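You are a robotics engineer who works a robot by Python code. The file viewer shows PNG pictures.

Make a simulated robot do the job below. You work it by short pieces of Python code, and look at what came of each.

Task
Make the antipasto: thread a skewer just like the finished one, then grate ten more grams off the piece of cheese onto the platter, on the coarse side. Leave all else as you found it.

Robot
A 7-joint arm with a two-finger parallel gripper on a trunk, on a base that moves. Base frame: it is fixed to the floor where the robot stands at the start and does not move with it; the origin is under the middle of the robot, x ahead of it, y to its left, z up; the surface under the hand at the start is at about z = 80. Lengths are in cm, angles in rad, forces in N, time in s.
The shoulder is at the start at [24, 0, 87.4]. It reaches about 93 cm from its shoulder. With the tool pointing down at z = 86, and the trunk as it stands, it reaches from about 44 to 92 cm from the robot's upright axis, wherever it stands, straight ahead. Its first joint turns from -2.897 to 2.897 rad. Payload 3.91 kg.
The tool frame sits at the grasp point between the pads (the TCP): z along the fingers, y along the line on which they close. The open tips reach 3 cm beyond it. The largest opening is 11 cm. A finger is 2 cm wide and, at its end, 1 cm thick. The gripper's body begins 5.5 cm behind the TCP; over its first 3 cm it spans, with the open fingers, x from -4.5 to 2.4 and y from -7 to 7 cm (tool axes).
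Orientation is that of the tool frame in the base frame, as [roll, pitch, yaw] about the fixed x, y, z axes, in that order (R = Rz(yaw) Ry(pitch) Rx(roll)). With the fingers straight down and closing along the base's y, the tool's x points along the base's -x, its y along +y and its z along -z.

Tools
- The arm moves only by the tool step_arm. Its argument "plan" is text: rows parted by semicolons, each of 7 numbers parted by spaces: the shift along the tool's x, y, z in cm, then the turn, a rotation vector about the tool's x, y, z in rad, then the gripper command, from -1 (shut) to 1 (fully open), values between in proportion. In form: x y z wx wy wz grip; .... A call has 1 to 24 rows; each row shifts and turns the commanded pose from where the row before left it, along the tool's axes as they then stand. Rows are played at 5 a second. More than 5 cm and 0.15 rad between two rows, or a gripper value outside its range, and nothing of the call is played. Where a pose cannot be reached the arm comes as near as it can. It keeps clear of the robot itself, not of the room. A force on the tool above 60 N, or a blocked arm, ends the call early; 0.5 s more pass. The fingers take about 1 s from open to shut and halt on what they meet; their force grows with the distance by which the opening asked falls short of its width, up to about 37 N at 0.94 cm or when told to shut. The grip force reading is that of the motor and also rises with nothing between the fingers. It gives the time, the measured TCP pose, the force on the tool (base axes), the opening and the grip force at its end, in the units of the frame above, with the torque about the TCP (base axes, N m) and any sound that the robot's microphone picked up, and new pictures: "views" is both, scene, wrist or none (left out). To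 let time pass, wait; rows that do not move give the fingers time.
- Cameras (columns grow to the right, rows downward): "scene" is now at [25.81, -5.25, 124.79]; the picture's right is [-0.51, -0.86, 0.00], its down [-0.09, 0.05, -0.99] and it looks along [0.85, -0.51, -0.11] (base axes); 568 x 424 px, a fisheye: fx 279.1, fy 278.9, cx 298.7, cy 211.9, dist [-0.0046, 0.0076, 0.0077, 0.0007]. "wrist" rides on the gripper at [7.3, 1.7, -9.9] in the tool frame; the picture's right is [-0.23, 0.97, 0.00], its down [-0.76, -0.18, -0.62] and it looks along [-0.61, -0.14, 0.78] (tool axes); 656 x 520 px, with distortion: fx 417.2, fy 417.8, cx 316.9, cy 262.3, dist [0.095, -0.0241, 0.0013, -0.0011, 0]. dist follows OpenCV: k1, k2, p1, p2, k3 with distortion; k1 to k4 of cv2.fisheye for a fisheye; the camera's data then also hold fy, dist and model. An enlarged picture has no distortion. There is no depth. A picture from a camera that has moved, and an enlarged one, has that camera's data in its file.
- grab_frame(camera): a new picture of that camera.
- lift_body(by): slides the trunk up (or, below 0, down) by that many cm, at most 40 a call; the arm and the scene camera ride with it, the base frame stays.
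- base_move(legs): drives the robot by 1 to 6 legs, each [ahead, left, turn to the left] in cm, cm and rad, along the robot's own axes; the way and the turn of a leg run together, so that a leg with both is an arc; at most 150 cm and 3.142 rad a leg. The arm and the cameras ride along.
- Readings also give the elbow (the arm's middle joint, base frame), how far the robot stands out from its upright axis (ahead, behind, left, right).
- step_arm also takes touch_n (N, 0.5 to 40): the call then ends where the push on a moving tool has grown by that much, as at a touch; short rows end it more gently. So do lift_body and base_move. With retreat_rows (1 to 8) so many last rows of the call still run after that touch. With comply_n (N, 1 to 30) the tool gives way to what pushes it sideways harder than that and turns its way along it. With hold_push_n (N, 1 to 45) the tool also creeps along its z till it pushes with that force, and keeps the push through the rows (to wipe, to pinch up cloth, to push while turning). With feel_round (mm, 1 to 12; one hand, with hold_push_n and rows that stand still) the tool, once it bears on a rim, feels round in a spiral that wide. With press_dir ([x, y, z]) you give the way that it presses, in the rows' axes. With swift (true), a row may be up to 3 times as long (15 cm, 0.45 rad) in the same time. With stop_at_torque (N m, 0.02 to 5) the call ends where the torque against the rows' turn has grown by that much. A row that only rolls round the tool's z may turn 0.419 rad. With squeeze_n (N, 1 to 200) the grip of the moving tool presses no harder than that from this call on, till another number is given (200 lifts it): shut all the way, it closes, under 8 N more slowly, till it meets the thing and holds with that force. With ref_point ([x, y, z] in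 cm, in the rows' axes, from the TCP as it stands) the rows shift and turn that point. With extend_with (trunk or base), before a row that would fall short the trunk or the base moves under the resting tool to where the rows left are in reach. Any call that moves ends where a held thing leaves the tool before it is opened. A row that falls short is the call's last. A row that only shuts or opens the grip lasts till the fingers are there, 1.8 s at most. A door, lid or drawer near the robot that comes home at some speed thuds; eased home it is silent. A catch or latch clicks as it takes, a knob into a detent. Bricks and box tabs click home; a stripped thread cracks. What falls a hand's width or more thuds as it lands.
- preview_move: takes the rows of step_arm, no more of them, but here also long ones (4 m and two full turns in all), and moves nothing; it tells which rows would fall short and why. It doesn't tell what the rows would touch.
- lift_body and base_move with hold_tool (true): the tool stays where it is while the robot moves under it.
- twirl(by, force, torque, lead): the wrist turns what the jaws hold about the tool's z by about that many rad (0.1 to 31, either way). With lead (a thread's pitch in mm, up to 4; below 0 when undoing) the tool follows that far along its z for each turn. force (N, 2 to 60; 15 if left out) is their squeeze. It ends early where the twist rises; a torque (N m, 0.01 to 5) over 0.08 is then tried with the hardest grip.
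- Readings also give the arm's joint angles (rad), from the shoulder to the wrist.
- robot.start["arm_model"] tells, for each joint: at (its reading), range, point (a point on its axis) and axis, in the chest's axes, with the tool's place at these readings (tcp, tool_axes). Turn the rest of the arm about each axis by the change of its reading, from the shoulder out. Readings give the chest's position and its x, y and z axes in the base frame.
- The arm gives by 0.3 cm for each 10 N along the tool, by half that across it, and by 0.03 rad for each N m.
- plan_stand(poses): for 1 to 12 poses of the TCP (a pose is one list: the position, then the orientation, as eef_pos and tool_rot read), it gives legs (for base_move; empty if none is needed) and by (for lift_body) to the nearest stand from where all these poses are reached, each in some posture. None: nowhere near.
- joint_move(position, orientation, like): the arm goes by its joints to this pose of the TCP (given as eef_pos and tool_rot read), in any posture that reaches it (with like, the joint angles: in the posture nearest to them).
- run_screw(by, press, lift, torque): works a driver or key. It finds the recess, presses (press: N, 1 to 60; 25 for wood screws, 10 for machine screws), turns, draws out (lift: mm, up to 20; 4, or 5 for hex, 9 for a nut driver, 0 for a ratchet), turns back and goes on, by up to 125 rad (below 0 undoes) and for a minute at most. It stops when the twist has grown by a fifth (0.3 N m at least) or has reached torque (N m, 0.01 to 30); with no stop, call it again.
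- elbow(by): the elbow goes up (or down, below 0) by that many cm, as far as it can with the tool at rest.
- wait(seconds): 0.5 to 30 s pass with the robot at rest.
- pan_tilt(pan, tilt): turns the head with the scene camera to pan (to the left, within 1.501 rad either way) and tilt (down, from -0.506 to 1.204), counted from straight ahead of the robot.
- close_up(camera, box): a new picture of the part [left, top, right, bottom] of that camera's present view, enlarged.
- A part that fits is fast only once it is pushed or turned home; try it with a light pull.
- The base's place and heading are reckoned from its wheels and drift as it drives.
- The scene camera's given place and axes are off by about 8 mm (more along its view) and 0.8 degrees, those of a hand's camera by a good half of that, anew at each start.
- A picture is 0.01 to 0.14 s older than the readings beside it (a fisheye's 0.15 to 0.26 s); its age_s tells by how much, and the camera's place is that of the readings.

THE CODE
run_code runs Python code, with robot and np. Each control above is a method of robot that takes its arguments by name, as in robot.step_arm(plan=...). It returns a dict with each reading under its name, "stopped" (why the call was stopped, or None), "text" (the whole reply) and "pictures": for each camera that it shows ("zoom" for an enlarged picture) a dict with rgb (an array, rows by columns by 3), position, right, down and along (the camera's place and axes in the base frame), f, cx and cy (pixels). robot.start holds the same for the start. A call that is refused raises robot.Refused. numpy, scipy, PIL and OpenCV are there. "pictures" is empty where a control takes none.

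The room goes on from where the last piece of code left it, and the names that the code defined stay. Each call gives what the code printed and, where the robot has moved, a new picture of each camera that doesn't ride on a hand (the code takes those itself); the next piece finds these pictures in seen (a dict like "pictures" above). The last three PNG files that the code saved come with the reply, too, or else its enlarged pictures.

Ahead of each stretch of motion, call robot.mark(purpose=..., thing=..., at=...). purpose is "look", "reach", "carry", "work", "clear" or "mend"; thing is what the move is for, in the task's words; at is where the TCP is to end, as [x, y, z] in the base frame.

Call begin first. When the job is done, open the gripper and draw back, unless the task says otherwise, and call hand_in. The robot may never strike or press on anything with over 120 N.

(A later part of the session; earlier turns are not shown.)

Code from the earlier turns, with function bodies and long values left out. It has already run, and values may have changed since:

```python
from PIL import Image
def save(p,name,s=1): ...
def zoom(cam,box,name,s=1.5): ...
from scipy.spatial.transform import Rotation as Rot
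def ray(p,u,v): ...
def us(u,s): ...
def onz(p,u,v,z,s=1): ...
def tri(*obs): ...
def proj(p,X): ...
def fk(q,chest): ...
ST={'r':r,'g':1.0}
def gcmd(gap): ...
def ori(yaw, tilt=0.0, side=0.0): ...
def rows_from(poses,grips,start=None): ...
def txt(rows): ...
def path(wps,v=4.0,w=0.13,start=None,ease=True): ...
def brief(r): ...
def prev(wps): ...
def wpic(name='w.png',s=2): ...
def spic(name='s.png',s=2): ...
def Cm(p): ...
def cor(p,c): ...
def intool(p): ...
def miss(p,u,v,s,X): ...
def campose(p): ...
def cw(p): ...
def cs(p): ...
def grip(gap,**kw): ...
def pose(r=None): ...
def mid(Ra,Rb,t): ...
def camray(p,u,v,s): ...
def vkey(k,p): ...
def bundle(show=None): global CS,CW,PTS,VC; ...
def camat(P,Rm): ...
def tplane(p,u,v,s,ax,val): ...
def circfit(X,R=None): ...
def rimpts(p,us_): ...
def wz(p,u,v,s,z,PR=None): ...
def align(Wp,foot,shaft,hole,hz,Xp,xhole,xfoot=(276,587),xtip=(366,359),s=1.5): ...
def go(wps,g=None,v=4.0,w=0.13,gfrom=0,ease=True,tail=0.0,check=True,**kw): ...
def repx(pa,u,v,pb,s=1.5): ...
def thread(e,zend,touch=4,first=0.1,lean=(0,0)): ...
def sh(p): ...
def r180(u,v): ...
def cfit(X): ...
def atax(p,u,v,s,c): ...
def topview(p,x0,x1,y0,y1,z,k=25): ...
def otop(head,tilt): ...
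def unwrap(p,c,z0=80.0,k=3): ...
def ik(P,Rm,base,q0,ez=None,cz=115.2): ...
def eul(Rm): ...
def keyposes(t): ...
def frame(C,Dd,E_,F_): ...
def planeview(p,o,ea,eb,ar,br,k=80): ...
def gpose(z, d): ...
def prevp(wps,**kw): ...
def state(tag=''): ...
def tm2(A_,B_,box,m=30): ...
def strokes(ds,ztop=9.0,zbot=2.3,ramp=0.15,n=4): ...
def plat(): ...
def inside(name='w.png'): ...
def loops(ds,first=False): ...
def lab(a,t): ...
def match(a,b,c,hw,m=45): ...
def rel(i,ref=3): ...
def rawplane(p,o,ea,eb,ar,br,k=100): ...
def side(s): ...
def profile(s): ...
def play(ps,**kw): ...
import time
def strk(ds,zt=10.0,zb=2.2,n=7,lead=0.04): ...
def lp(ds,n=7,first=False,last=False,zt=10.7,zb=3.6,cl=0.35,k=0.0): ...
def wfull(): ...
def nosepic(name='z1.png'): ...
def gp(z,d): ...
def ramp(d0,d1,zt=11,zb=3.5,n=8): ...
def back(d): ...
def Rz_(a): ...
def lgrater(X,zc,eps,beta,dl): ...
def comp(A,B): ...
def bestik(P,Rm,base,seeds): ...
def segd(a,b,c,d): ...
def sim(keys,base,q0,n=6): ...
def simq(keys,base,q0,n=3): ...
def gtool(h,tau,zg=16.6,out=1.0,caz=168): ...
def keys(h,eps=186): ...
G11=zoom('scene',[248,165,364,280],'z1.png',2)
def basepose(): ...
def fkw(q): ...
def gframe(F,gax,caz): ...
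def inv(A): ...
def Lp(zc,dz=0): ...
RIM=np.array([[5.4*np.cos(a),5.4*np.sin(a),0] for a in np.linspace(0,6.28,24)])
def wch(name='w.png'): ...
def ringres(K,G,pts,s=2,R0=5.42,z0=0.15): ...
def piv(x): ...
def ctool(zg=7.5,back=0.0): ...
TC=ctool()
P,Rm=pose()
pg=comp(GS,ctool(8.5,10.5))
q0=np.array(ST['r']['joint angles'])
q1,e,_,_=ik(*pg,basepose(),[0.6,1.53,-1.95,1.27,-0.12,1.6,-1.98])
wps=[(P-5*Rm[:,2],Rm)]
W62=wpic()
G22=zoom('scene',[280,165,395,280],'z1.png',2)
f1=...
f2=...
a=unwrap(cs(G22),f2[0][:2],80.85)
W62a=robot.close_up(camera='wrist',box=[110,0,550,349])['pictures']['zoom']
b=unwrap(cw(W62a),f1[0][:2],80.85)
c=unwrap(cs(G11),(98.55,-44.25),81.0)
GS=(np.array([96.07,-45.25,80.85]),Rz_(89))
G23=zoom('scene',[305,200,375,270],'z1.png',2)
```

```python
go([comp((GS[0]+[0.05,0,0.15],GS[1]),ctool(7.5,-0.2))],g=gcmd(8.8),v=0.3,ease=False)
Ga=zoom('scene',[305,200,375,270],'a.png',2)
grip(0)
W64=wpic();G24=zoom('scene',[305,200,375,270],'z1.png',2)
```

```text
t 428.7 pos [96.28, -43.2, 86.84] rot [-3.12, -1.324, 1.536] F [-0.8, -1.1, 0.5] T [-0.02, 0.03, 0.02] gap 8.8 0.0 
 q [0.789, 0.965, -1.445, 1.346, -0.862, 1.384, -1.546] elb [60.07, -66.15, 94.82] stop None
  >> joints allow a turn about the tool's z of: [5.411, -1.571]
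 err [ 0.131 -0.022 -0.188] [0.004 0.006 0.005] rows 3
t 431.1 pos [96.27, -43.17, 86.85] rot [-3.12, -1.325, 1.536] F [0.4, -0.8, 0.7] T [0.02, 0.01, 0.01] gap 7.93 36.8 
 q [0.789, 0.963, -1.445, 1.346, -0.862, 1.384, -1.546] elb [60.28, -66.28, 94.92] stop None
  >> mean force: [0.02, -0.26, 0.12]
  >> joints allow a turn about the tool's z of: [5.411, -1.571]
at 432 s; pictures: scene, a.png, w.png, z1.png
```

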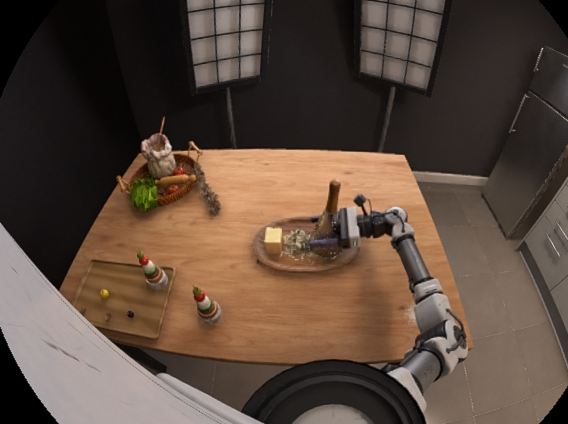

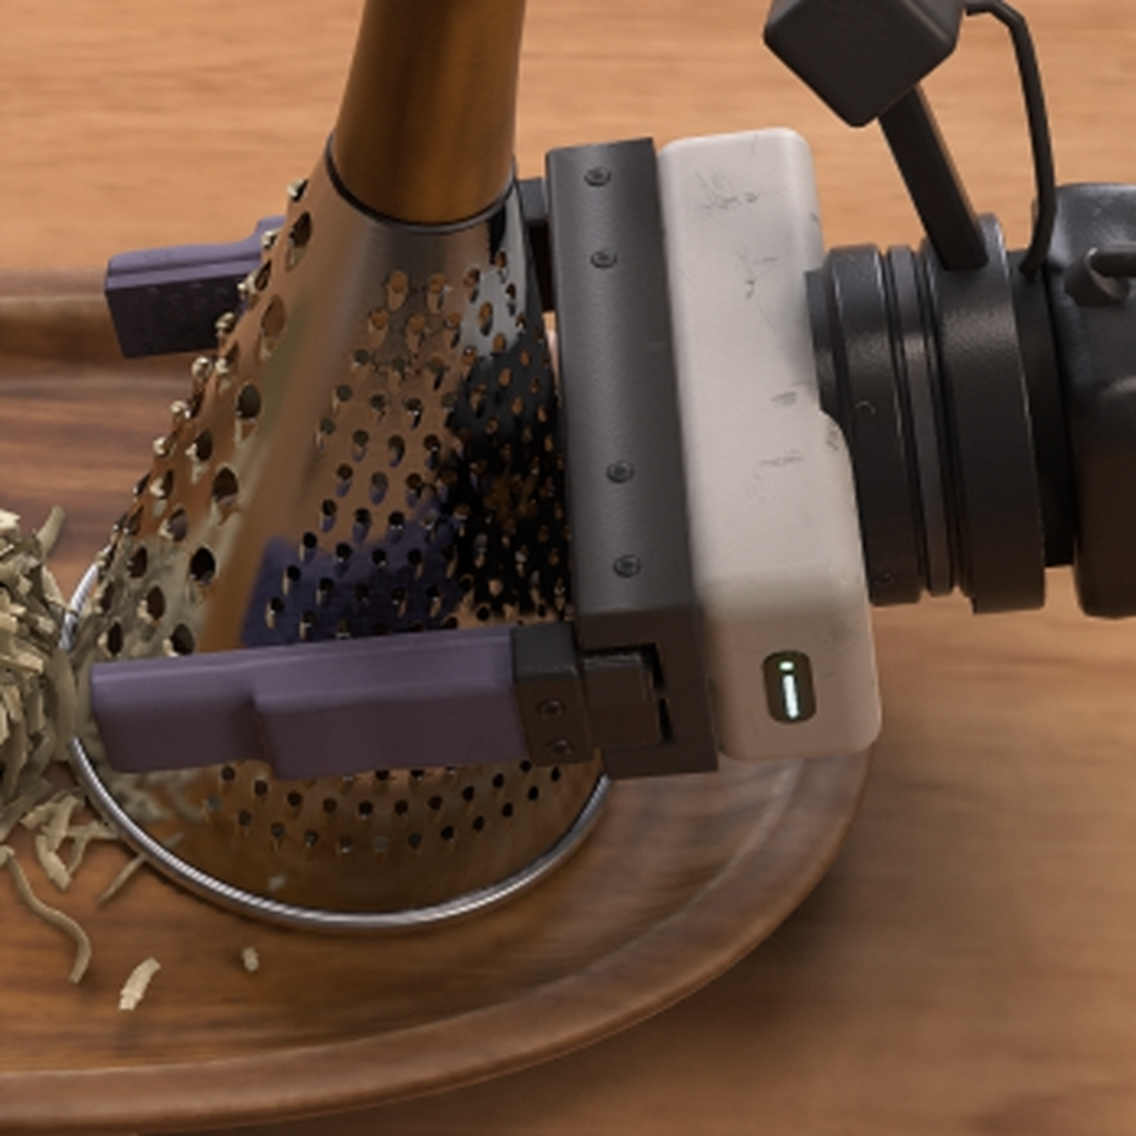

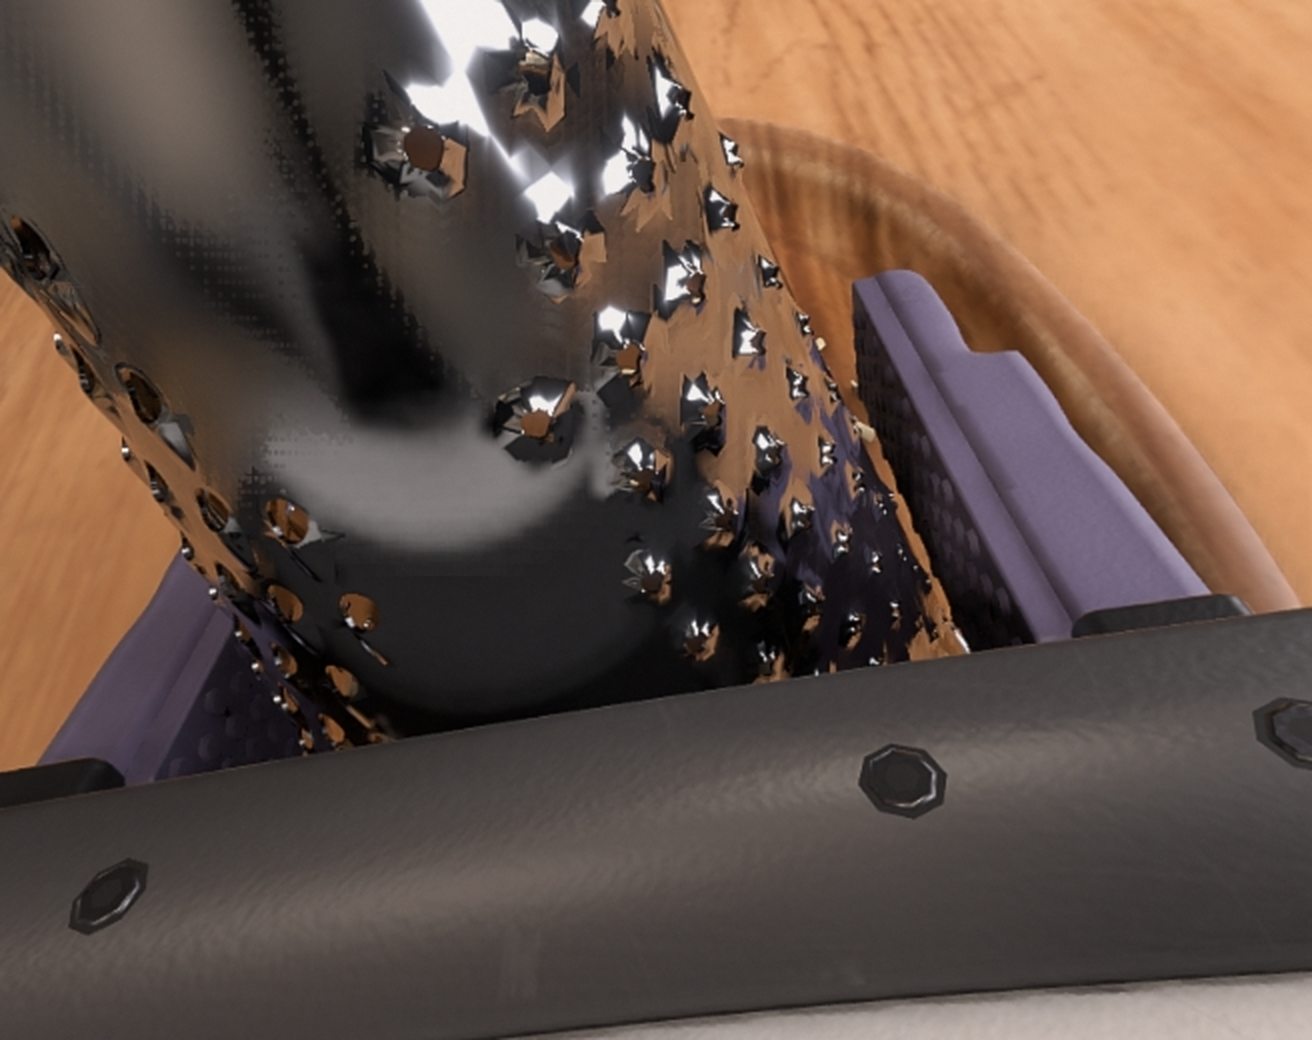

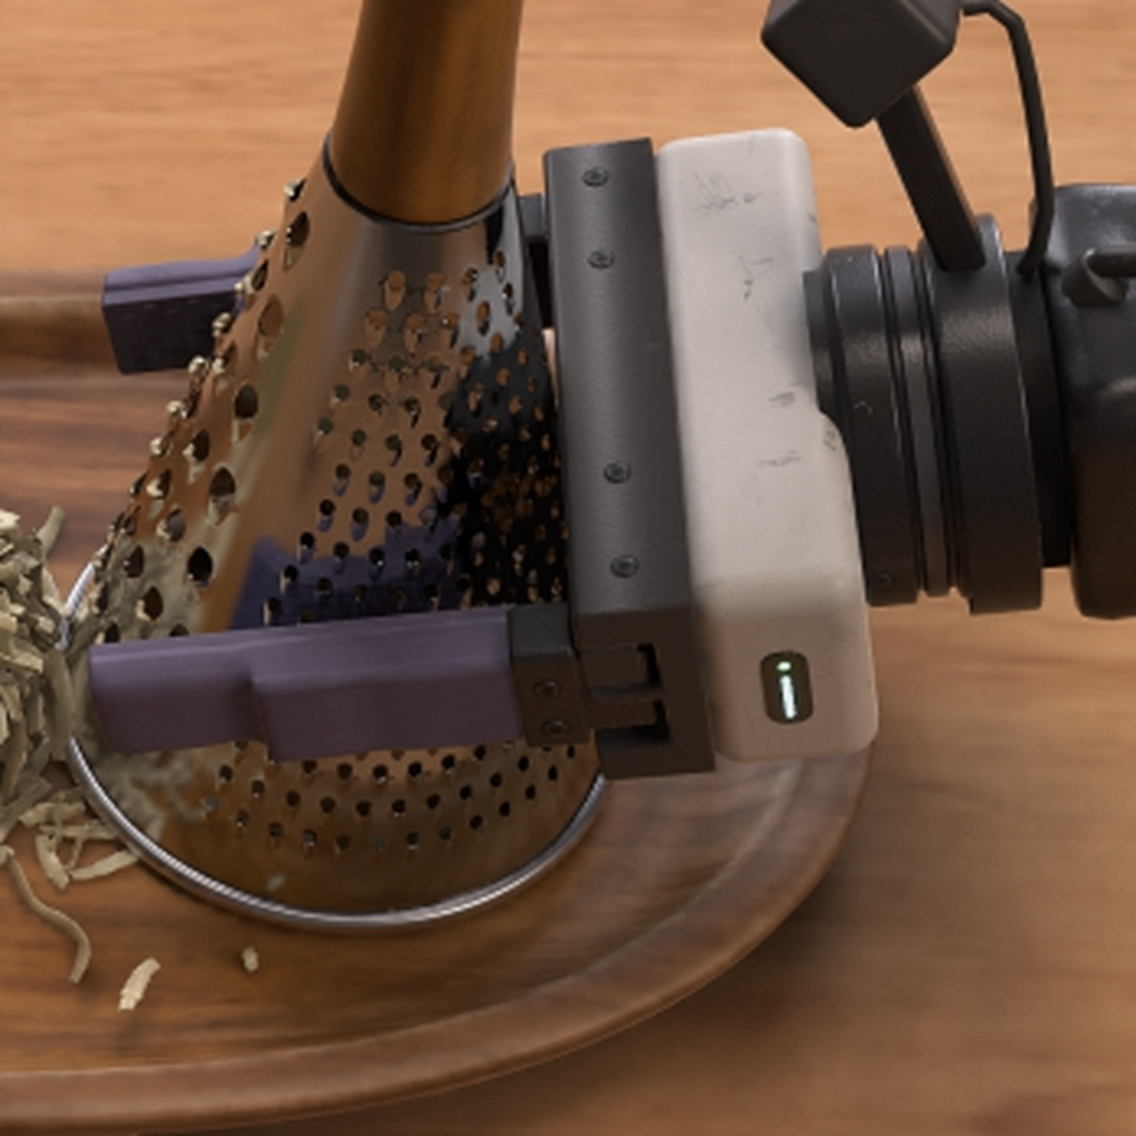

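```python
fa=cfit([onz(cs(G23),u,v,81.05,2) for u,v in ((100,605),(85,690),(120,800),(200,880),(300,921),(400,931),(500,915),(580,870))])
fb=cfit([onz(cs(G24),u,v,81.1,2) for u,v in ((75,600),(75,760),(130,835),(200,885),(300,917),(370,921),(470,905),(560,848),(598,792))])
ca=onz(cs(G23),463,178,95.45,2);cb=onz(cs(G24),418,168,95.5,2);print(fa,fb,ca,cb)
df=np.r_[fb[0][:2]-fa[0][:2],0.07];dc=cb-ca;ga=np.r_[(dc-df)[:2],14.6];ga/=np.linalg.norm(ga);print(df,ga)
GF3=gframe(GS[0]+df,ga,89);T3=comp(inv(GF3),pose());print(T3[0],TC[0],Rot.from_matrix(TC[1].T@T3[1]).as_rotvec(degrees=True))
XC=np.array([92.1,-29.95,86.2]);EPS,BETA,DL=184,6,0
def Lp(zc,dz=0): return comp(lgrater(XC+[0,0,dz],zc,EPS,BETA,DL),T3)
GPTS=np.vstack([RIM,[[1.4*np.cos(a),1.4*np.sin(a),23.8] for a in np.linspace(0,6.28,8)]])
P,Rm=ST['cmd'];E=Lp(12.5,3)
wps=[(P+[0,-0.5,6.5],Rm),(P+[0.5,3,10],mid(Rm,E[1],0.3)),(E[0]+[0,-3,4.5],mid(Rm,E[1],0.75)),E]
for p_ in path(wps,start=(P,Rm)):
    g_=comp(p_,inv(T3));X=g_[0]+GPTS@g_[1].T;print(X[X[:,2].argmin()].round(1),X[-1].round(),end=' ')
print(prevp(wps+[Lp(3.5,-0.8)]))
```

```text
(array([ 96.132, -45.456,   5.424]), np.float64(0.0301016035670571)) (array([ 96.216, -44.875,   5.347]), np.float64(0.018846974589045905)) [ 95.87  -45.717  95.45 ] [ 96.007 -44.969  95.5  ]
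[0.084 0.581 0.07 ] [0.004 0.011 1.   ]
[ 1.498 -0.077  6.008] [1.942 0.    6.141] [0.297 0.96  0.036]
[ 96.2 -39.6  83.6] [ 96. -43. 107.] [ 96.2 -39.8  87.4] [ 96. -43. 111.] [ 92.6 -41.9  88.2] [ 95. -42. 112.] [ 93.2 -42.2  88.8] [ 93. -40. 113.] [ 93.9 -42.1  89.3] [ 91. -38. 113.] [ 94.7 -42.   89.6] [ 90. -36. 113.] [ 96.3 -40.6  89.7] [ 88. -35. 112.] [ 97.1 -40.4  89.8] [ 87. -33. 111.] [ 98.  -40.   89.9] [ 86. -32. 109.] [ 98.9 -39.5  90.1] [ 84. -31. 107.] [ 99.8 -38.8  90.4] [ 83. -30. 106.] [100.8 -38.1  90.8] [ 83. -29. 104.] [101.6 -37.3  91.2] [ 82. -28. 102.] [102.8 -35.1  91.7] [ 81. -28. 100.] [103.4 -34.3  92.1] [ 81. -28.  98.] [103.9 -33.5  92.4] [ 81. -28.  96.] [104.3 -32.7  92.2] [ 80. -29.  93.] [ 80.6 -29.4  90.2] [ 81. -29.  90.] [ 81.  -30.2  87.3] [ 81. -30.  87.] [ 81.3 -30.7  85.9] [ 81. -31.  86.] every row is in reach
at 437 s; pictures: scene
```

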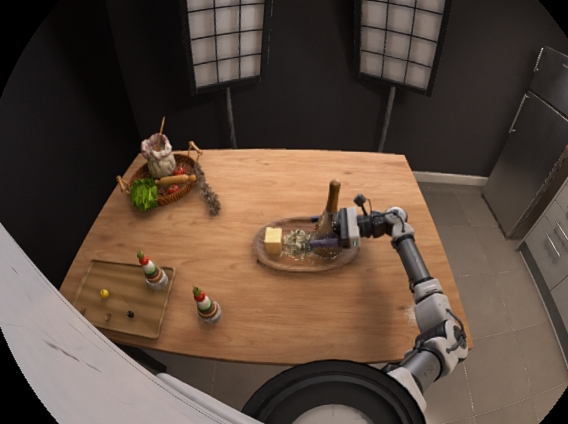

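```python
robot.mark(purpose='carry',thing='grater',at=[float(x) for x in Lp(12.5)[0]])
go(wps+[Lp(12.5,1.3)],v=3,w=0.12)
W65=wpic();G25=zoom('scene',[225,170,365,310],'z1.png',2)
```

```text
t 441.9 pos [97.9, -29.49, 90.38] rot [-3.138, 0.59, -3.07] F [-0.5, -0.1, -2.1] T [0.01, -0.08, 0.02] gap 7.92 36.4 
 q [0.401, 1.59, -1.792, 2.03, -2.246, 1.201, -1.758] elb [72.75, -62.67, 114.93] stop None
  >> joints allow a turn about the tool's z of: [5.585, -1.571]
 err [-0.046  0.024 -0.066] [ 0.001 -0.003  0.003] rows 23
at 442 s; pictures: scene, w.png, z1.png
```

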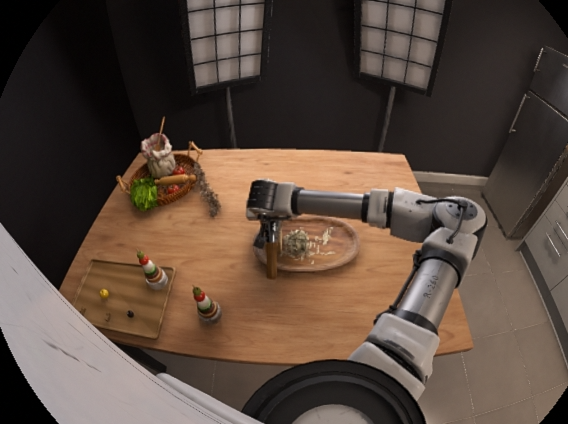

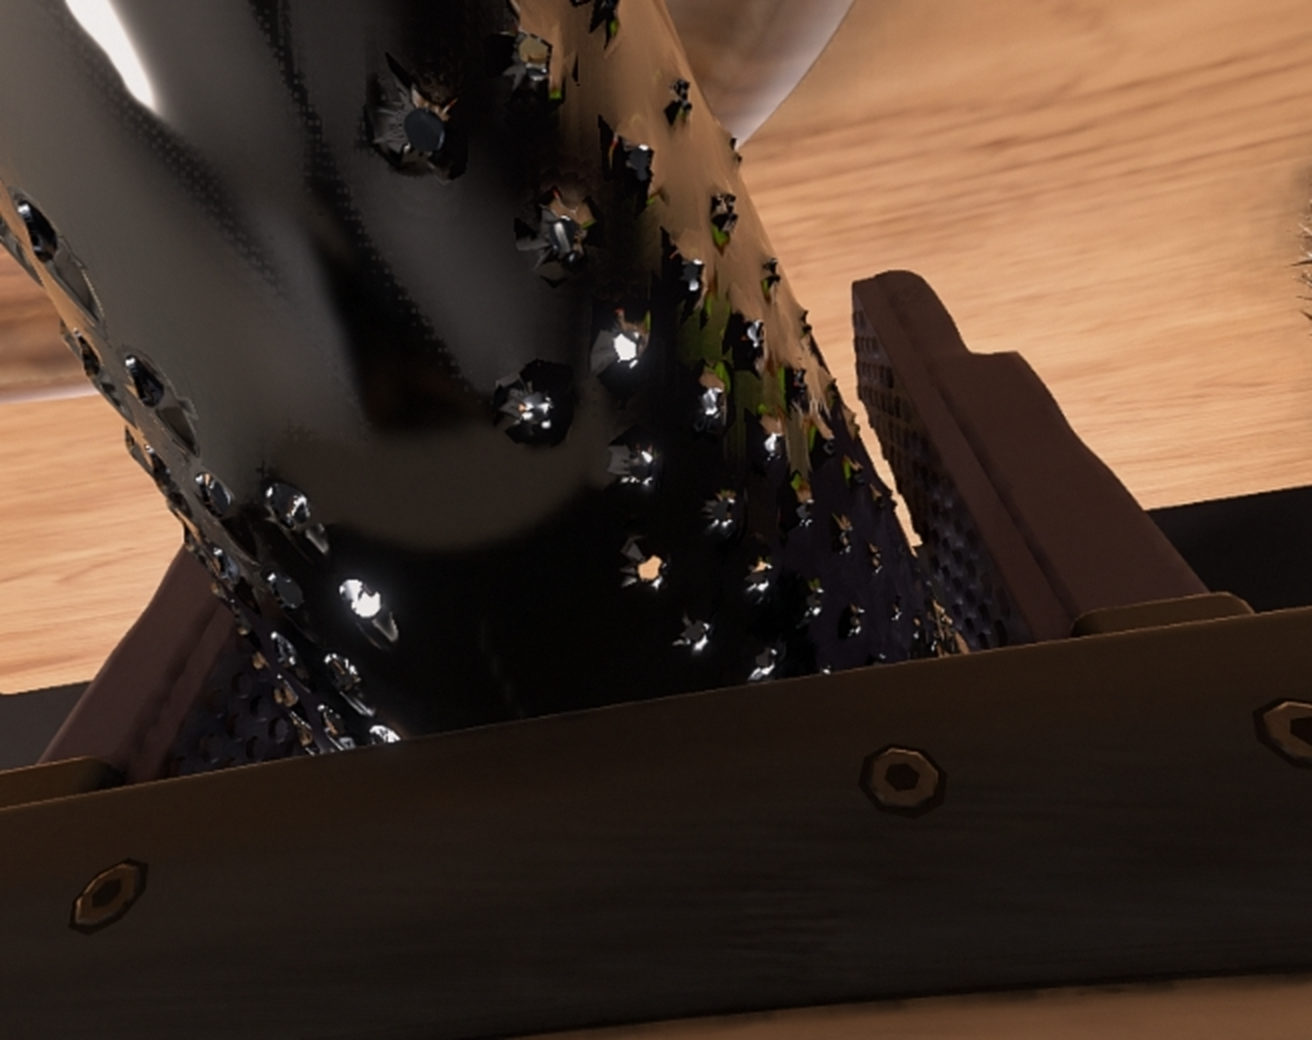

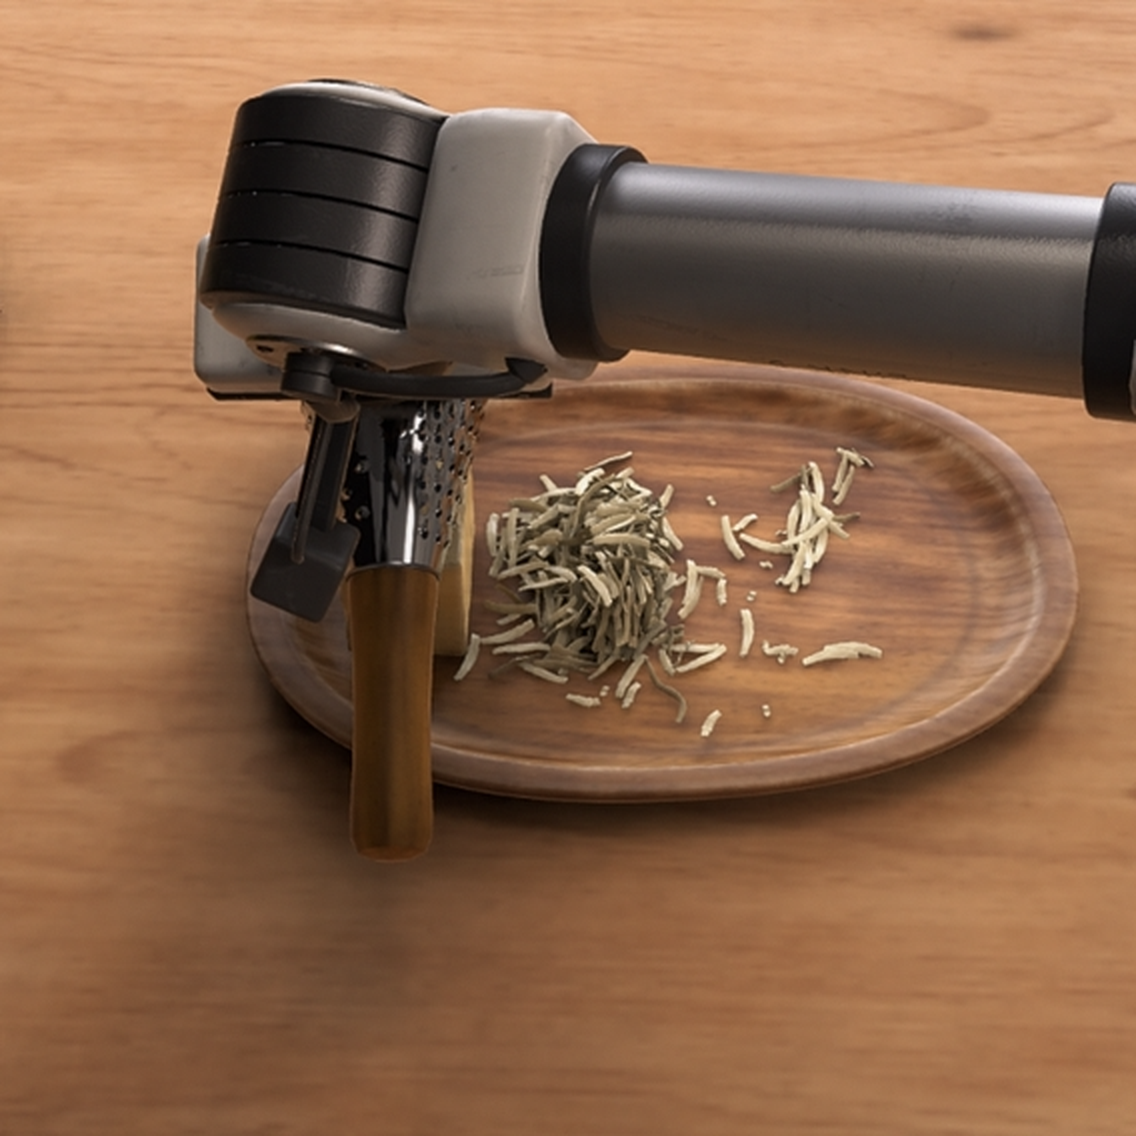

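```python
robot.mark(purpose='work',thing='grate the cheese on the coarse side',at=[float(x) for x in Lp(4)[0]])
go([Lp(12.5,-0.9)],v=0.25,ease=False,touch_n=4)
DZ0=(pose()[0]-Lp(12.5)[0])[2];print('touch at',DZ0,pose()[0]-Lp(12.5)[0])
if ST['r']['stopped']:
    ST['cmd']=Lp(12.5,DZ0)
    play([Lp(12.2,DZ0-0.15)]+[Lp(z,DZ0-0.25) for z in (11,10,9,8,8,8,8)]);print(pose()[0]-Lp(8)[0])
W66=wpic();G26=zoom('scene',[225,170,365,310],'z1.png',2)
```

```text
t 444.1 pos [97.79, -29.41, 88.69] rot [-3.138, 0.588, -3.071] F [0.1, -0.2, -0.8] T [0.04, -0.01, -0.02] gap 7.92 36.0 
 q [0.398, 1.573, -1.82, 2.018, -2.272, 1.187, -1.749] elb [73.17, -62.53, 114.39] stop stopped in row 9: the force on the tool changed by as much as was asked; the commanded pose now lies on the row's line, as far along as the tool got
  >> joints allow a turn about the tool's z of: [5.585, -1.745]
  >> stopped in row 9: the force on the tool changed by as much as was asked; the commanded pose now lies on the row's line, as far along as the tool got
 err [-0.103  0.022  0.545] [0.001 0.001 0.002] rows 9
touch at -0.3550732452799821 [-0.103  0.022 -0.355]
t 445.8 pos [93.39, -29.77, 88.21] rot [-3.136, 0.588, -3.069] F [0.4, -0.1, 4.3] T [-0.02, 0.02, -0.03] gap 7.66 33.3 
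 q [0.449, 1.574, -1.85, 2.164, -2.334, 1.237, -1.658] elb [72.05, -64.05, 114.06] stop None
  >> mean force: [1.64, -0.64, 5.22]
  >> joints allow a turn about the tool's z of: [5.411, -1.745]
[ 0.091 -0.015 -0.281]
at 446 s; pictures: scene, w.png, z1.png
```

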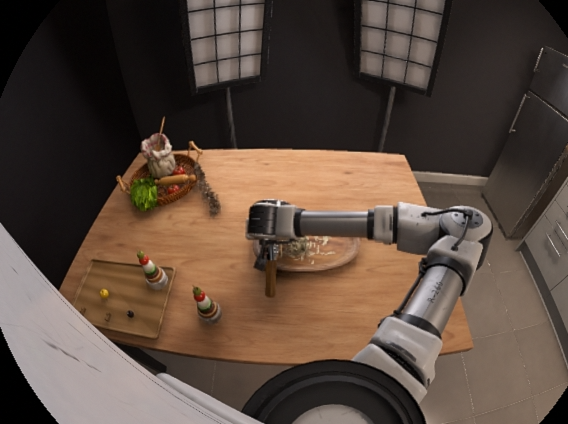

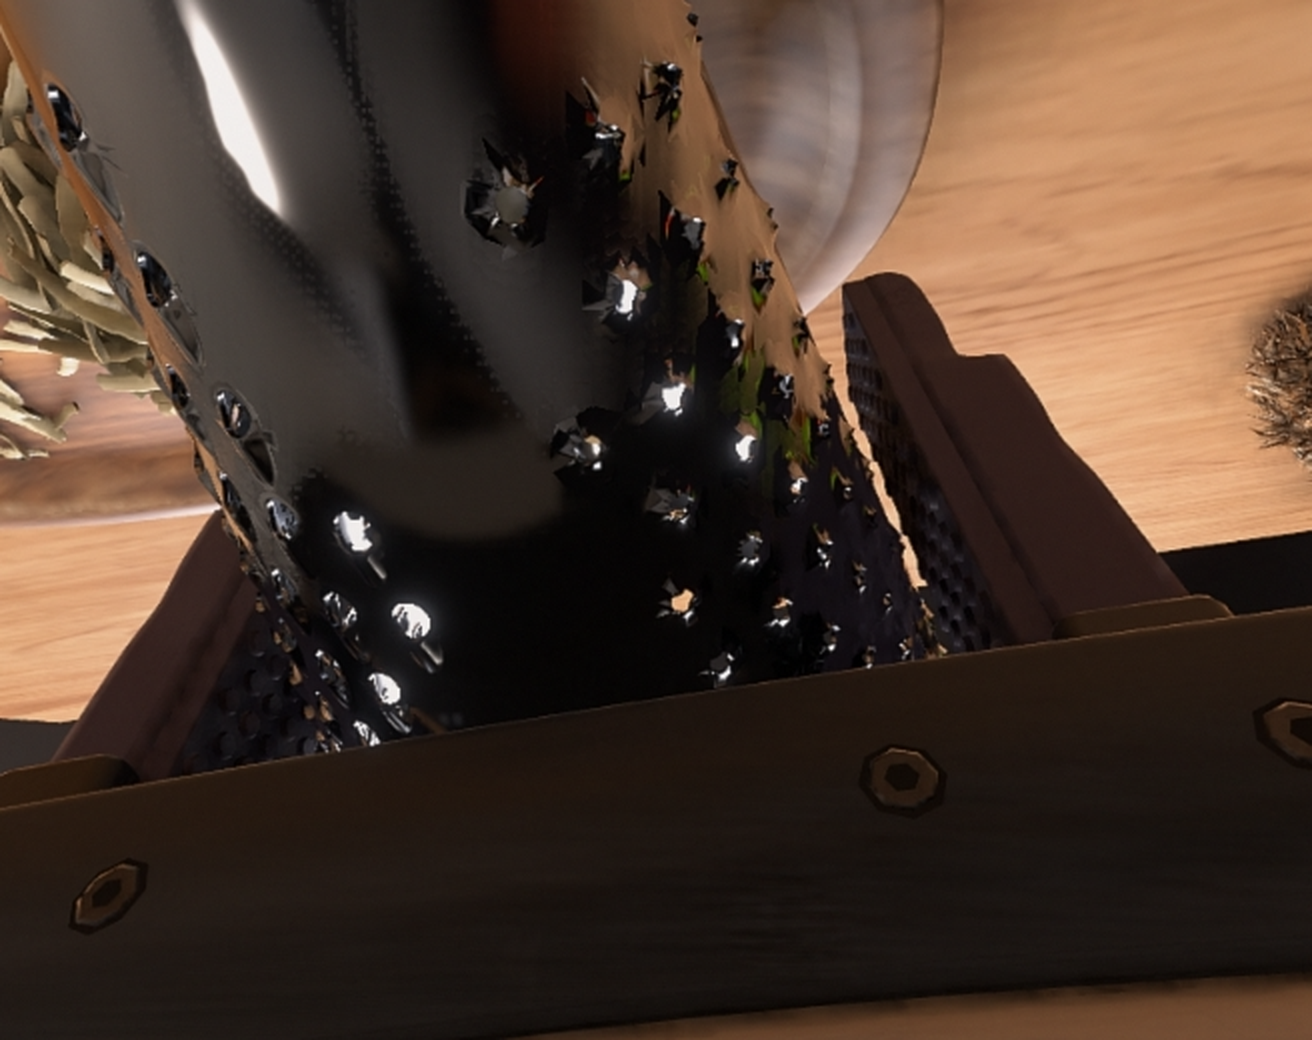

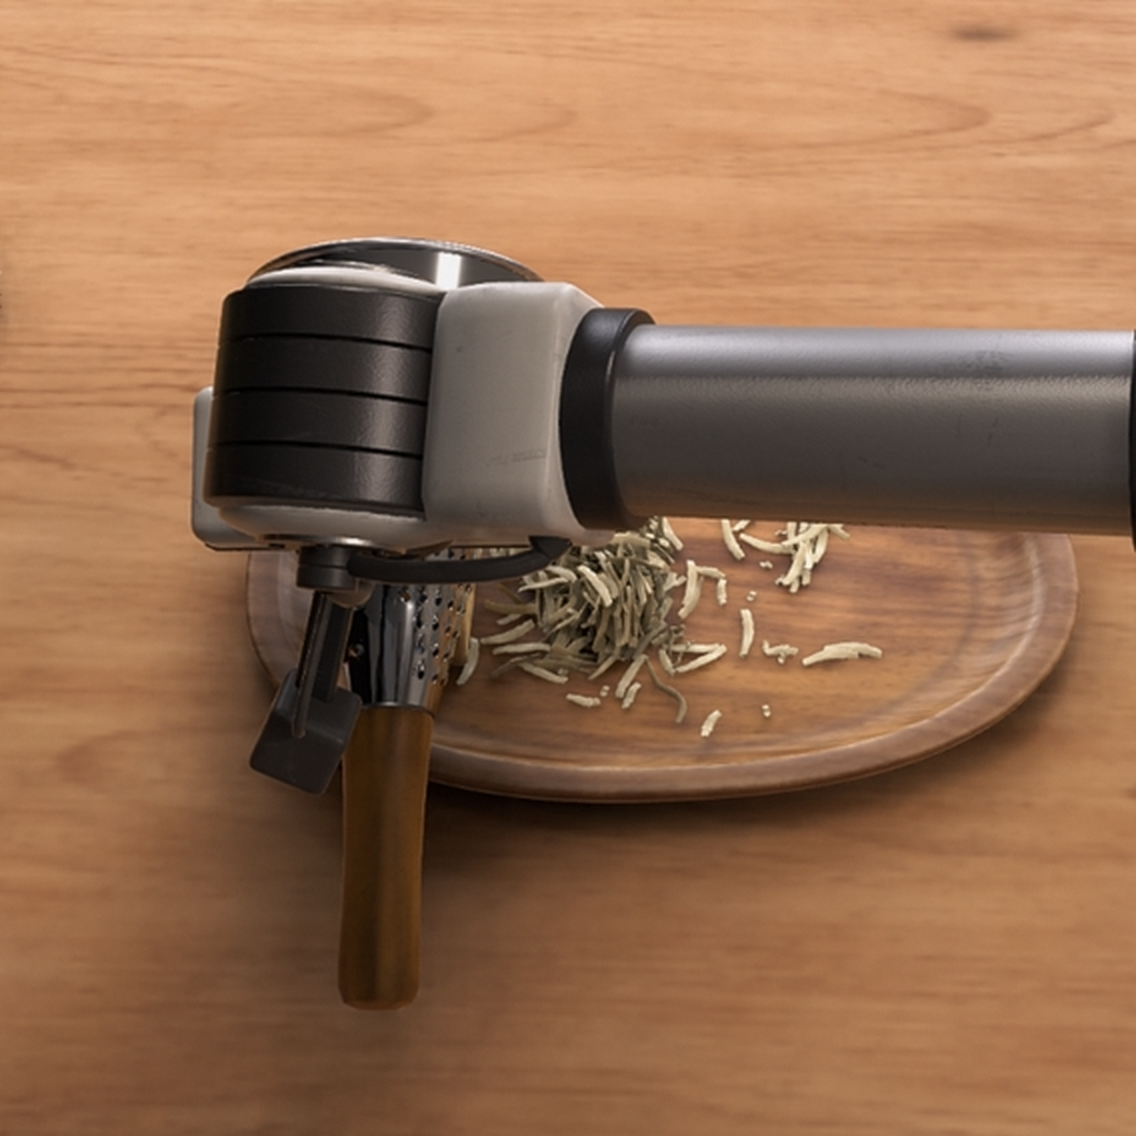

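```python
time.sleep(1.0);W67=wpic();print(tm2(W66,W67,(230,80,280,125)) if True else '')
```

```text
[ 0.    -0.001]
at 446 s; pictures: w.png
```

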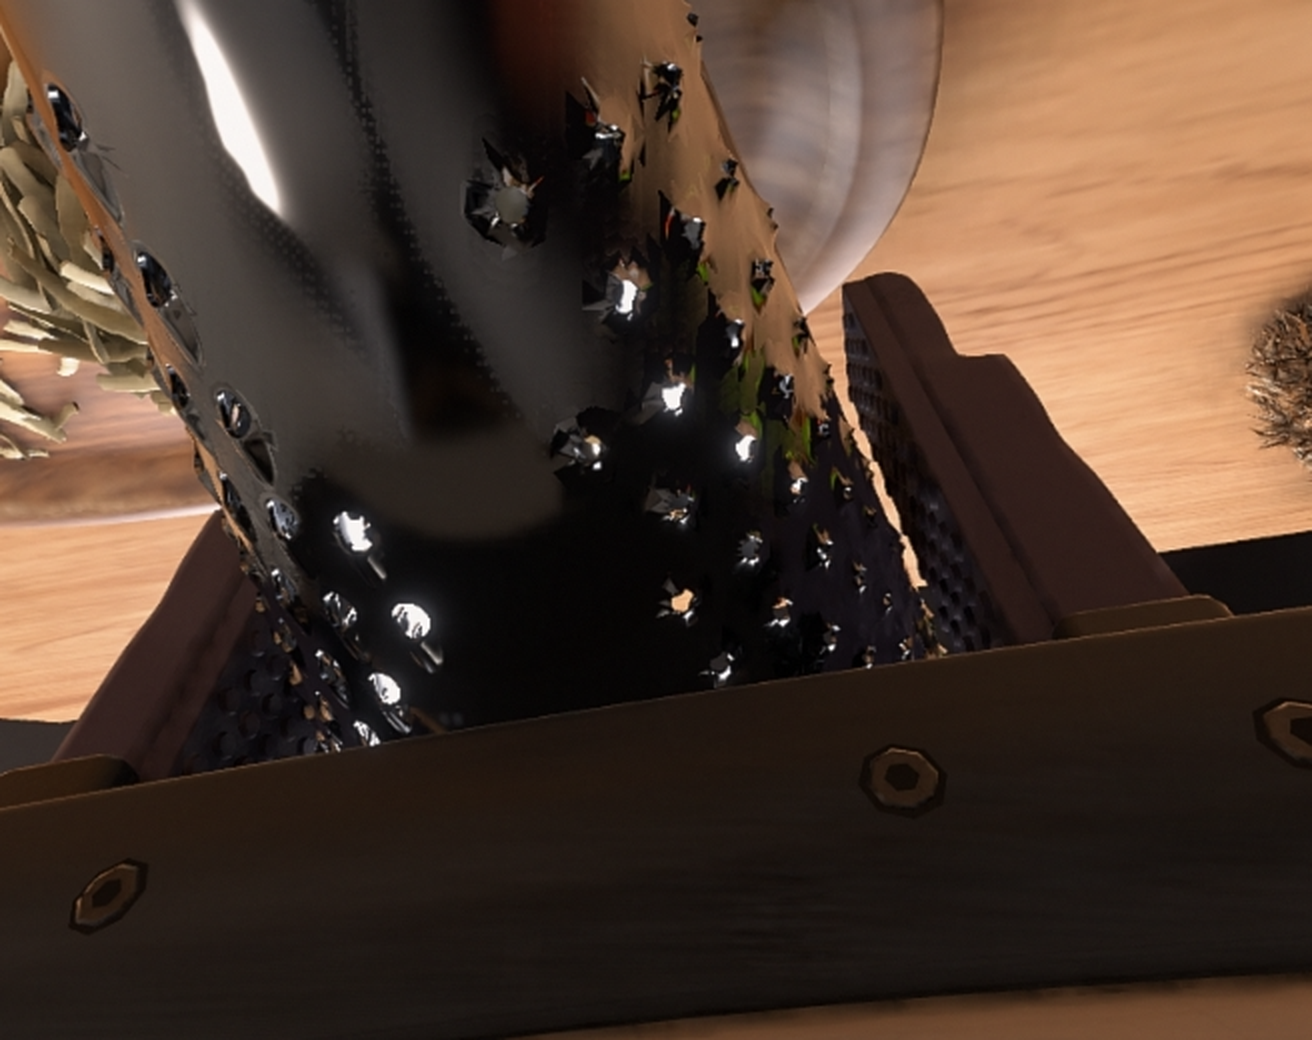

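```python
play([Lp(z,DZ0-0.25) for z in (7,6,5,4,3.3,3.3,3.3,3.3)]);print(pose()[0]-Lp(3.3)[0])
W68=wpic();G27=zoom('scene',[225,180,365,320],'z1.png',2)
```

```text
t 447.8 pos [88.5, -30.06, 87.32] rot [-3.136, 0.588, -3.069] F [0.1, 0.1, -1.4] T [0.01, -0.07, -0.04] gap 7.59 30.2 
 q [0.487, 1.566, -1.897, 2.307, -2.405, 1.297, -1.562] elb [71.17, -65.09, 113.78] stop None
  >> mean force: [-0.33, 0.23, -1.52]
  >> joints allow a turn about the tool's z of: [5.411, -1.92]
[-0.071  0.077 -0.633]
at 448 s; pictures: scene, w.png, z1.png
```

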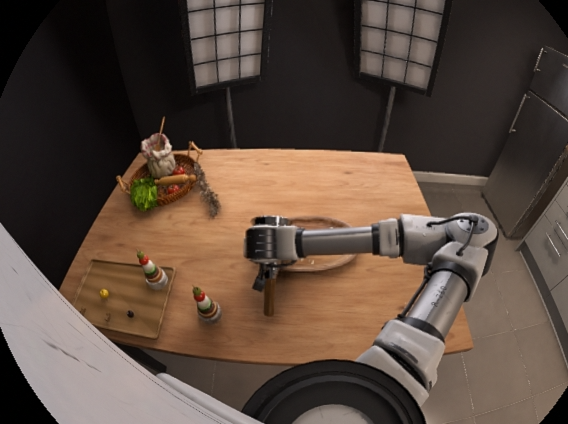

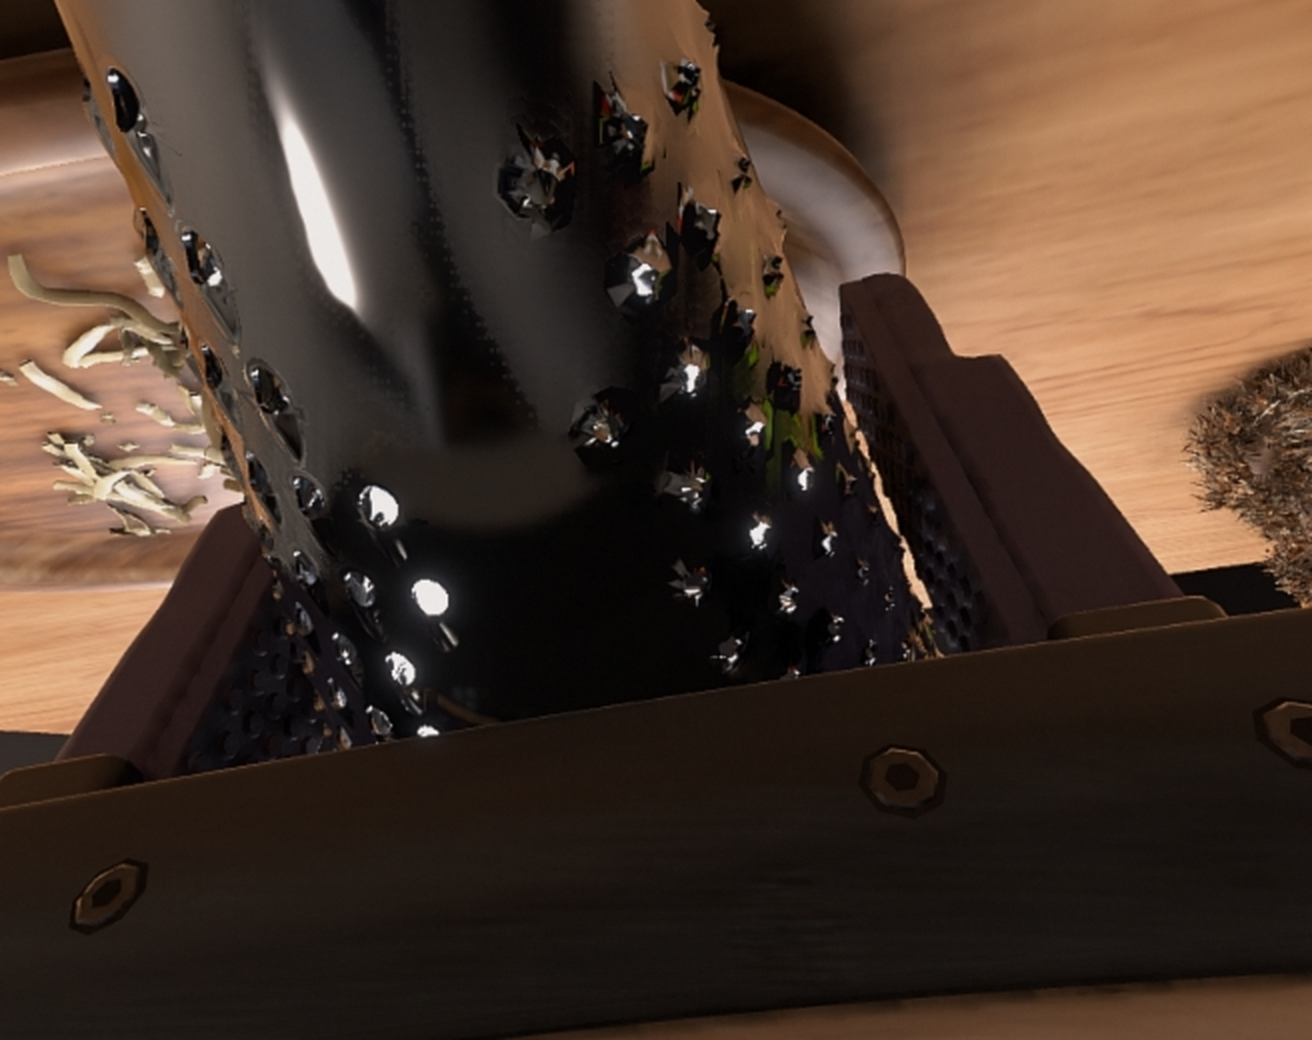

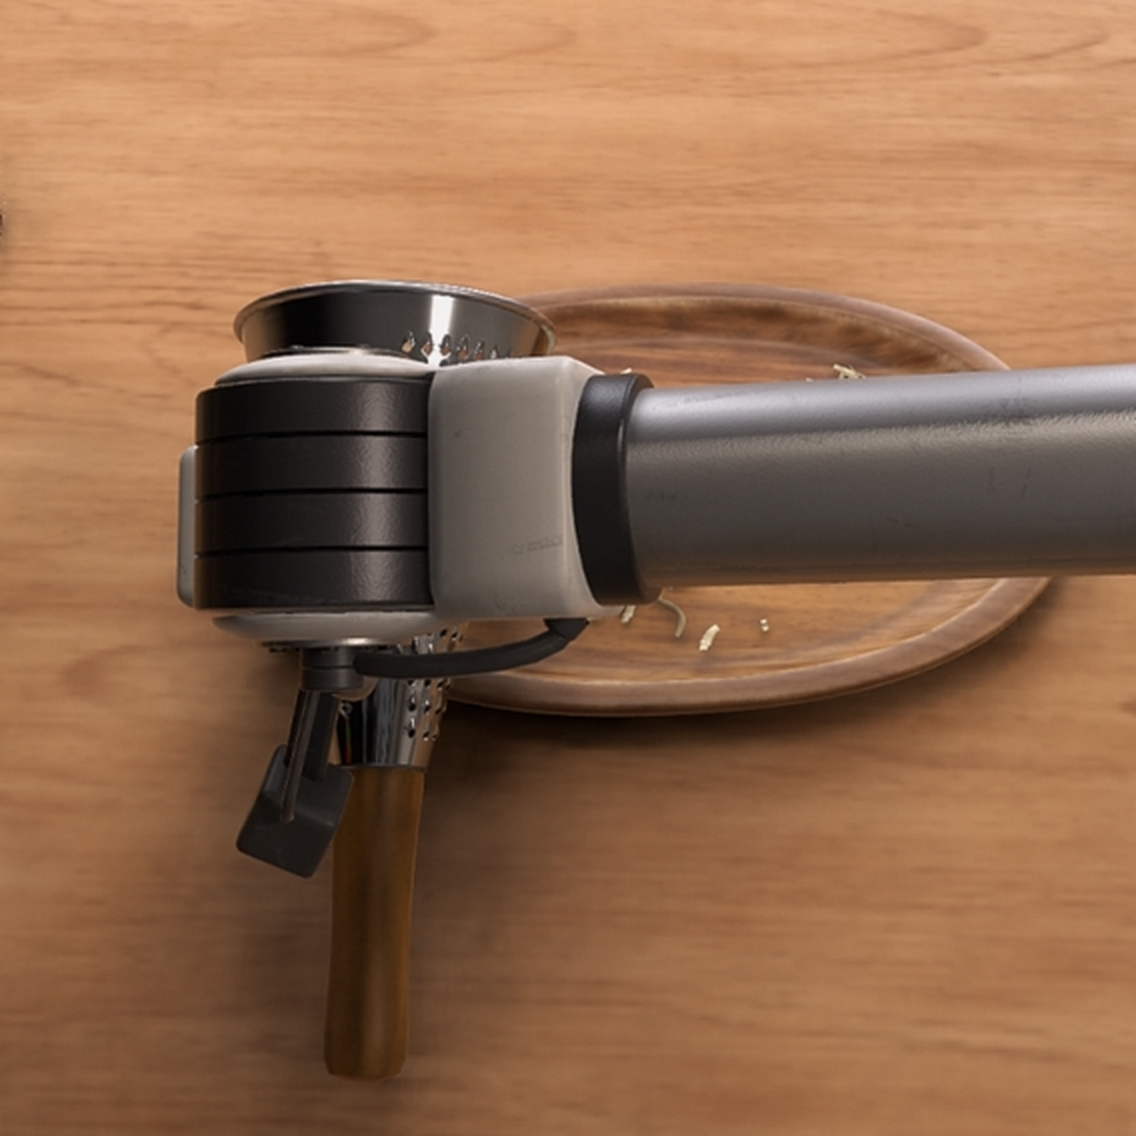

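```python
E=Lp(13,4);E=(E[0]+[2,4.5,0],E[1])
robot.mark(purpose='look',thing='piece of cheese',at=[float(x) for x in E[0]])
go([Lp(4.5,2),E],v=3)
W69=wpic();G28=zoom('scene',[205,160,345,300],'z1.png',2);K10=zoom('scene',[254,220,294,260],'z2.png',2)
```

```text
t 449.6 pos [100.29, -25.04, 93.13] rot [-3.136, 0.59, -3.069] F [0.6, -0.5, -2.0] T [0.0, -0.07, -0.01] gap 7.59 29.8 
 q [0.272, 1.616, -1.726, 1.918, -2.166, 1.244, -1.778] elb [75.9, -58.74, 116.18] stop None
  >> joints allow a turn about the tool's z of: [5.411, -1.571]
 err [-0.154 -0.059  0.052] [-0.001 -0.002  0.004] rows 6
at 450 s; pictures: scene, w.png, z1.png, z2.png
```

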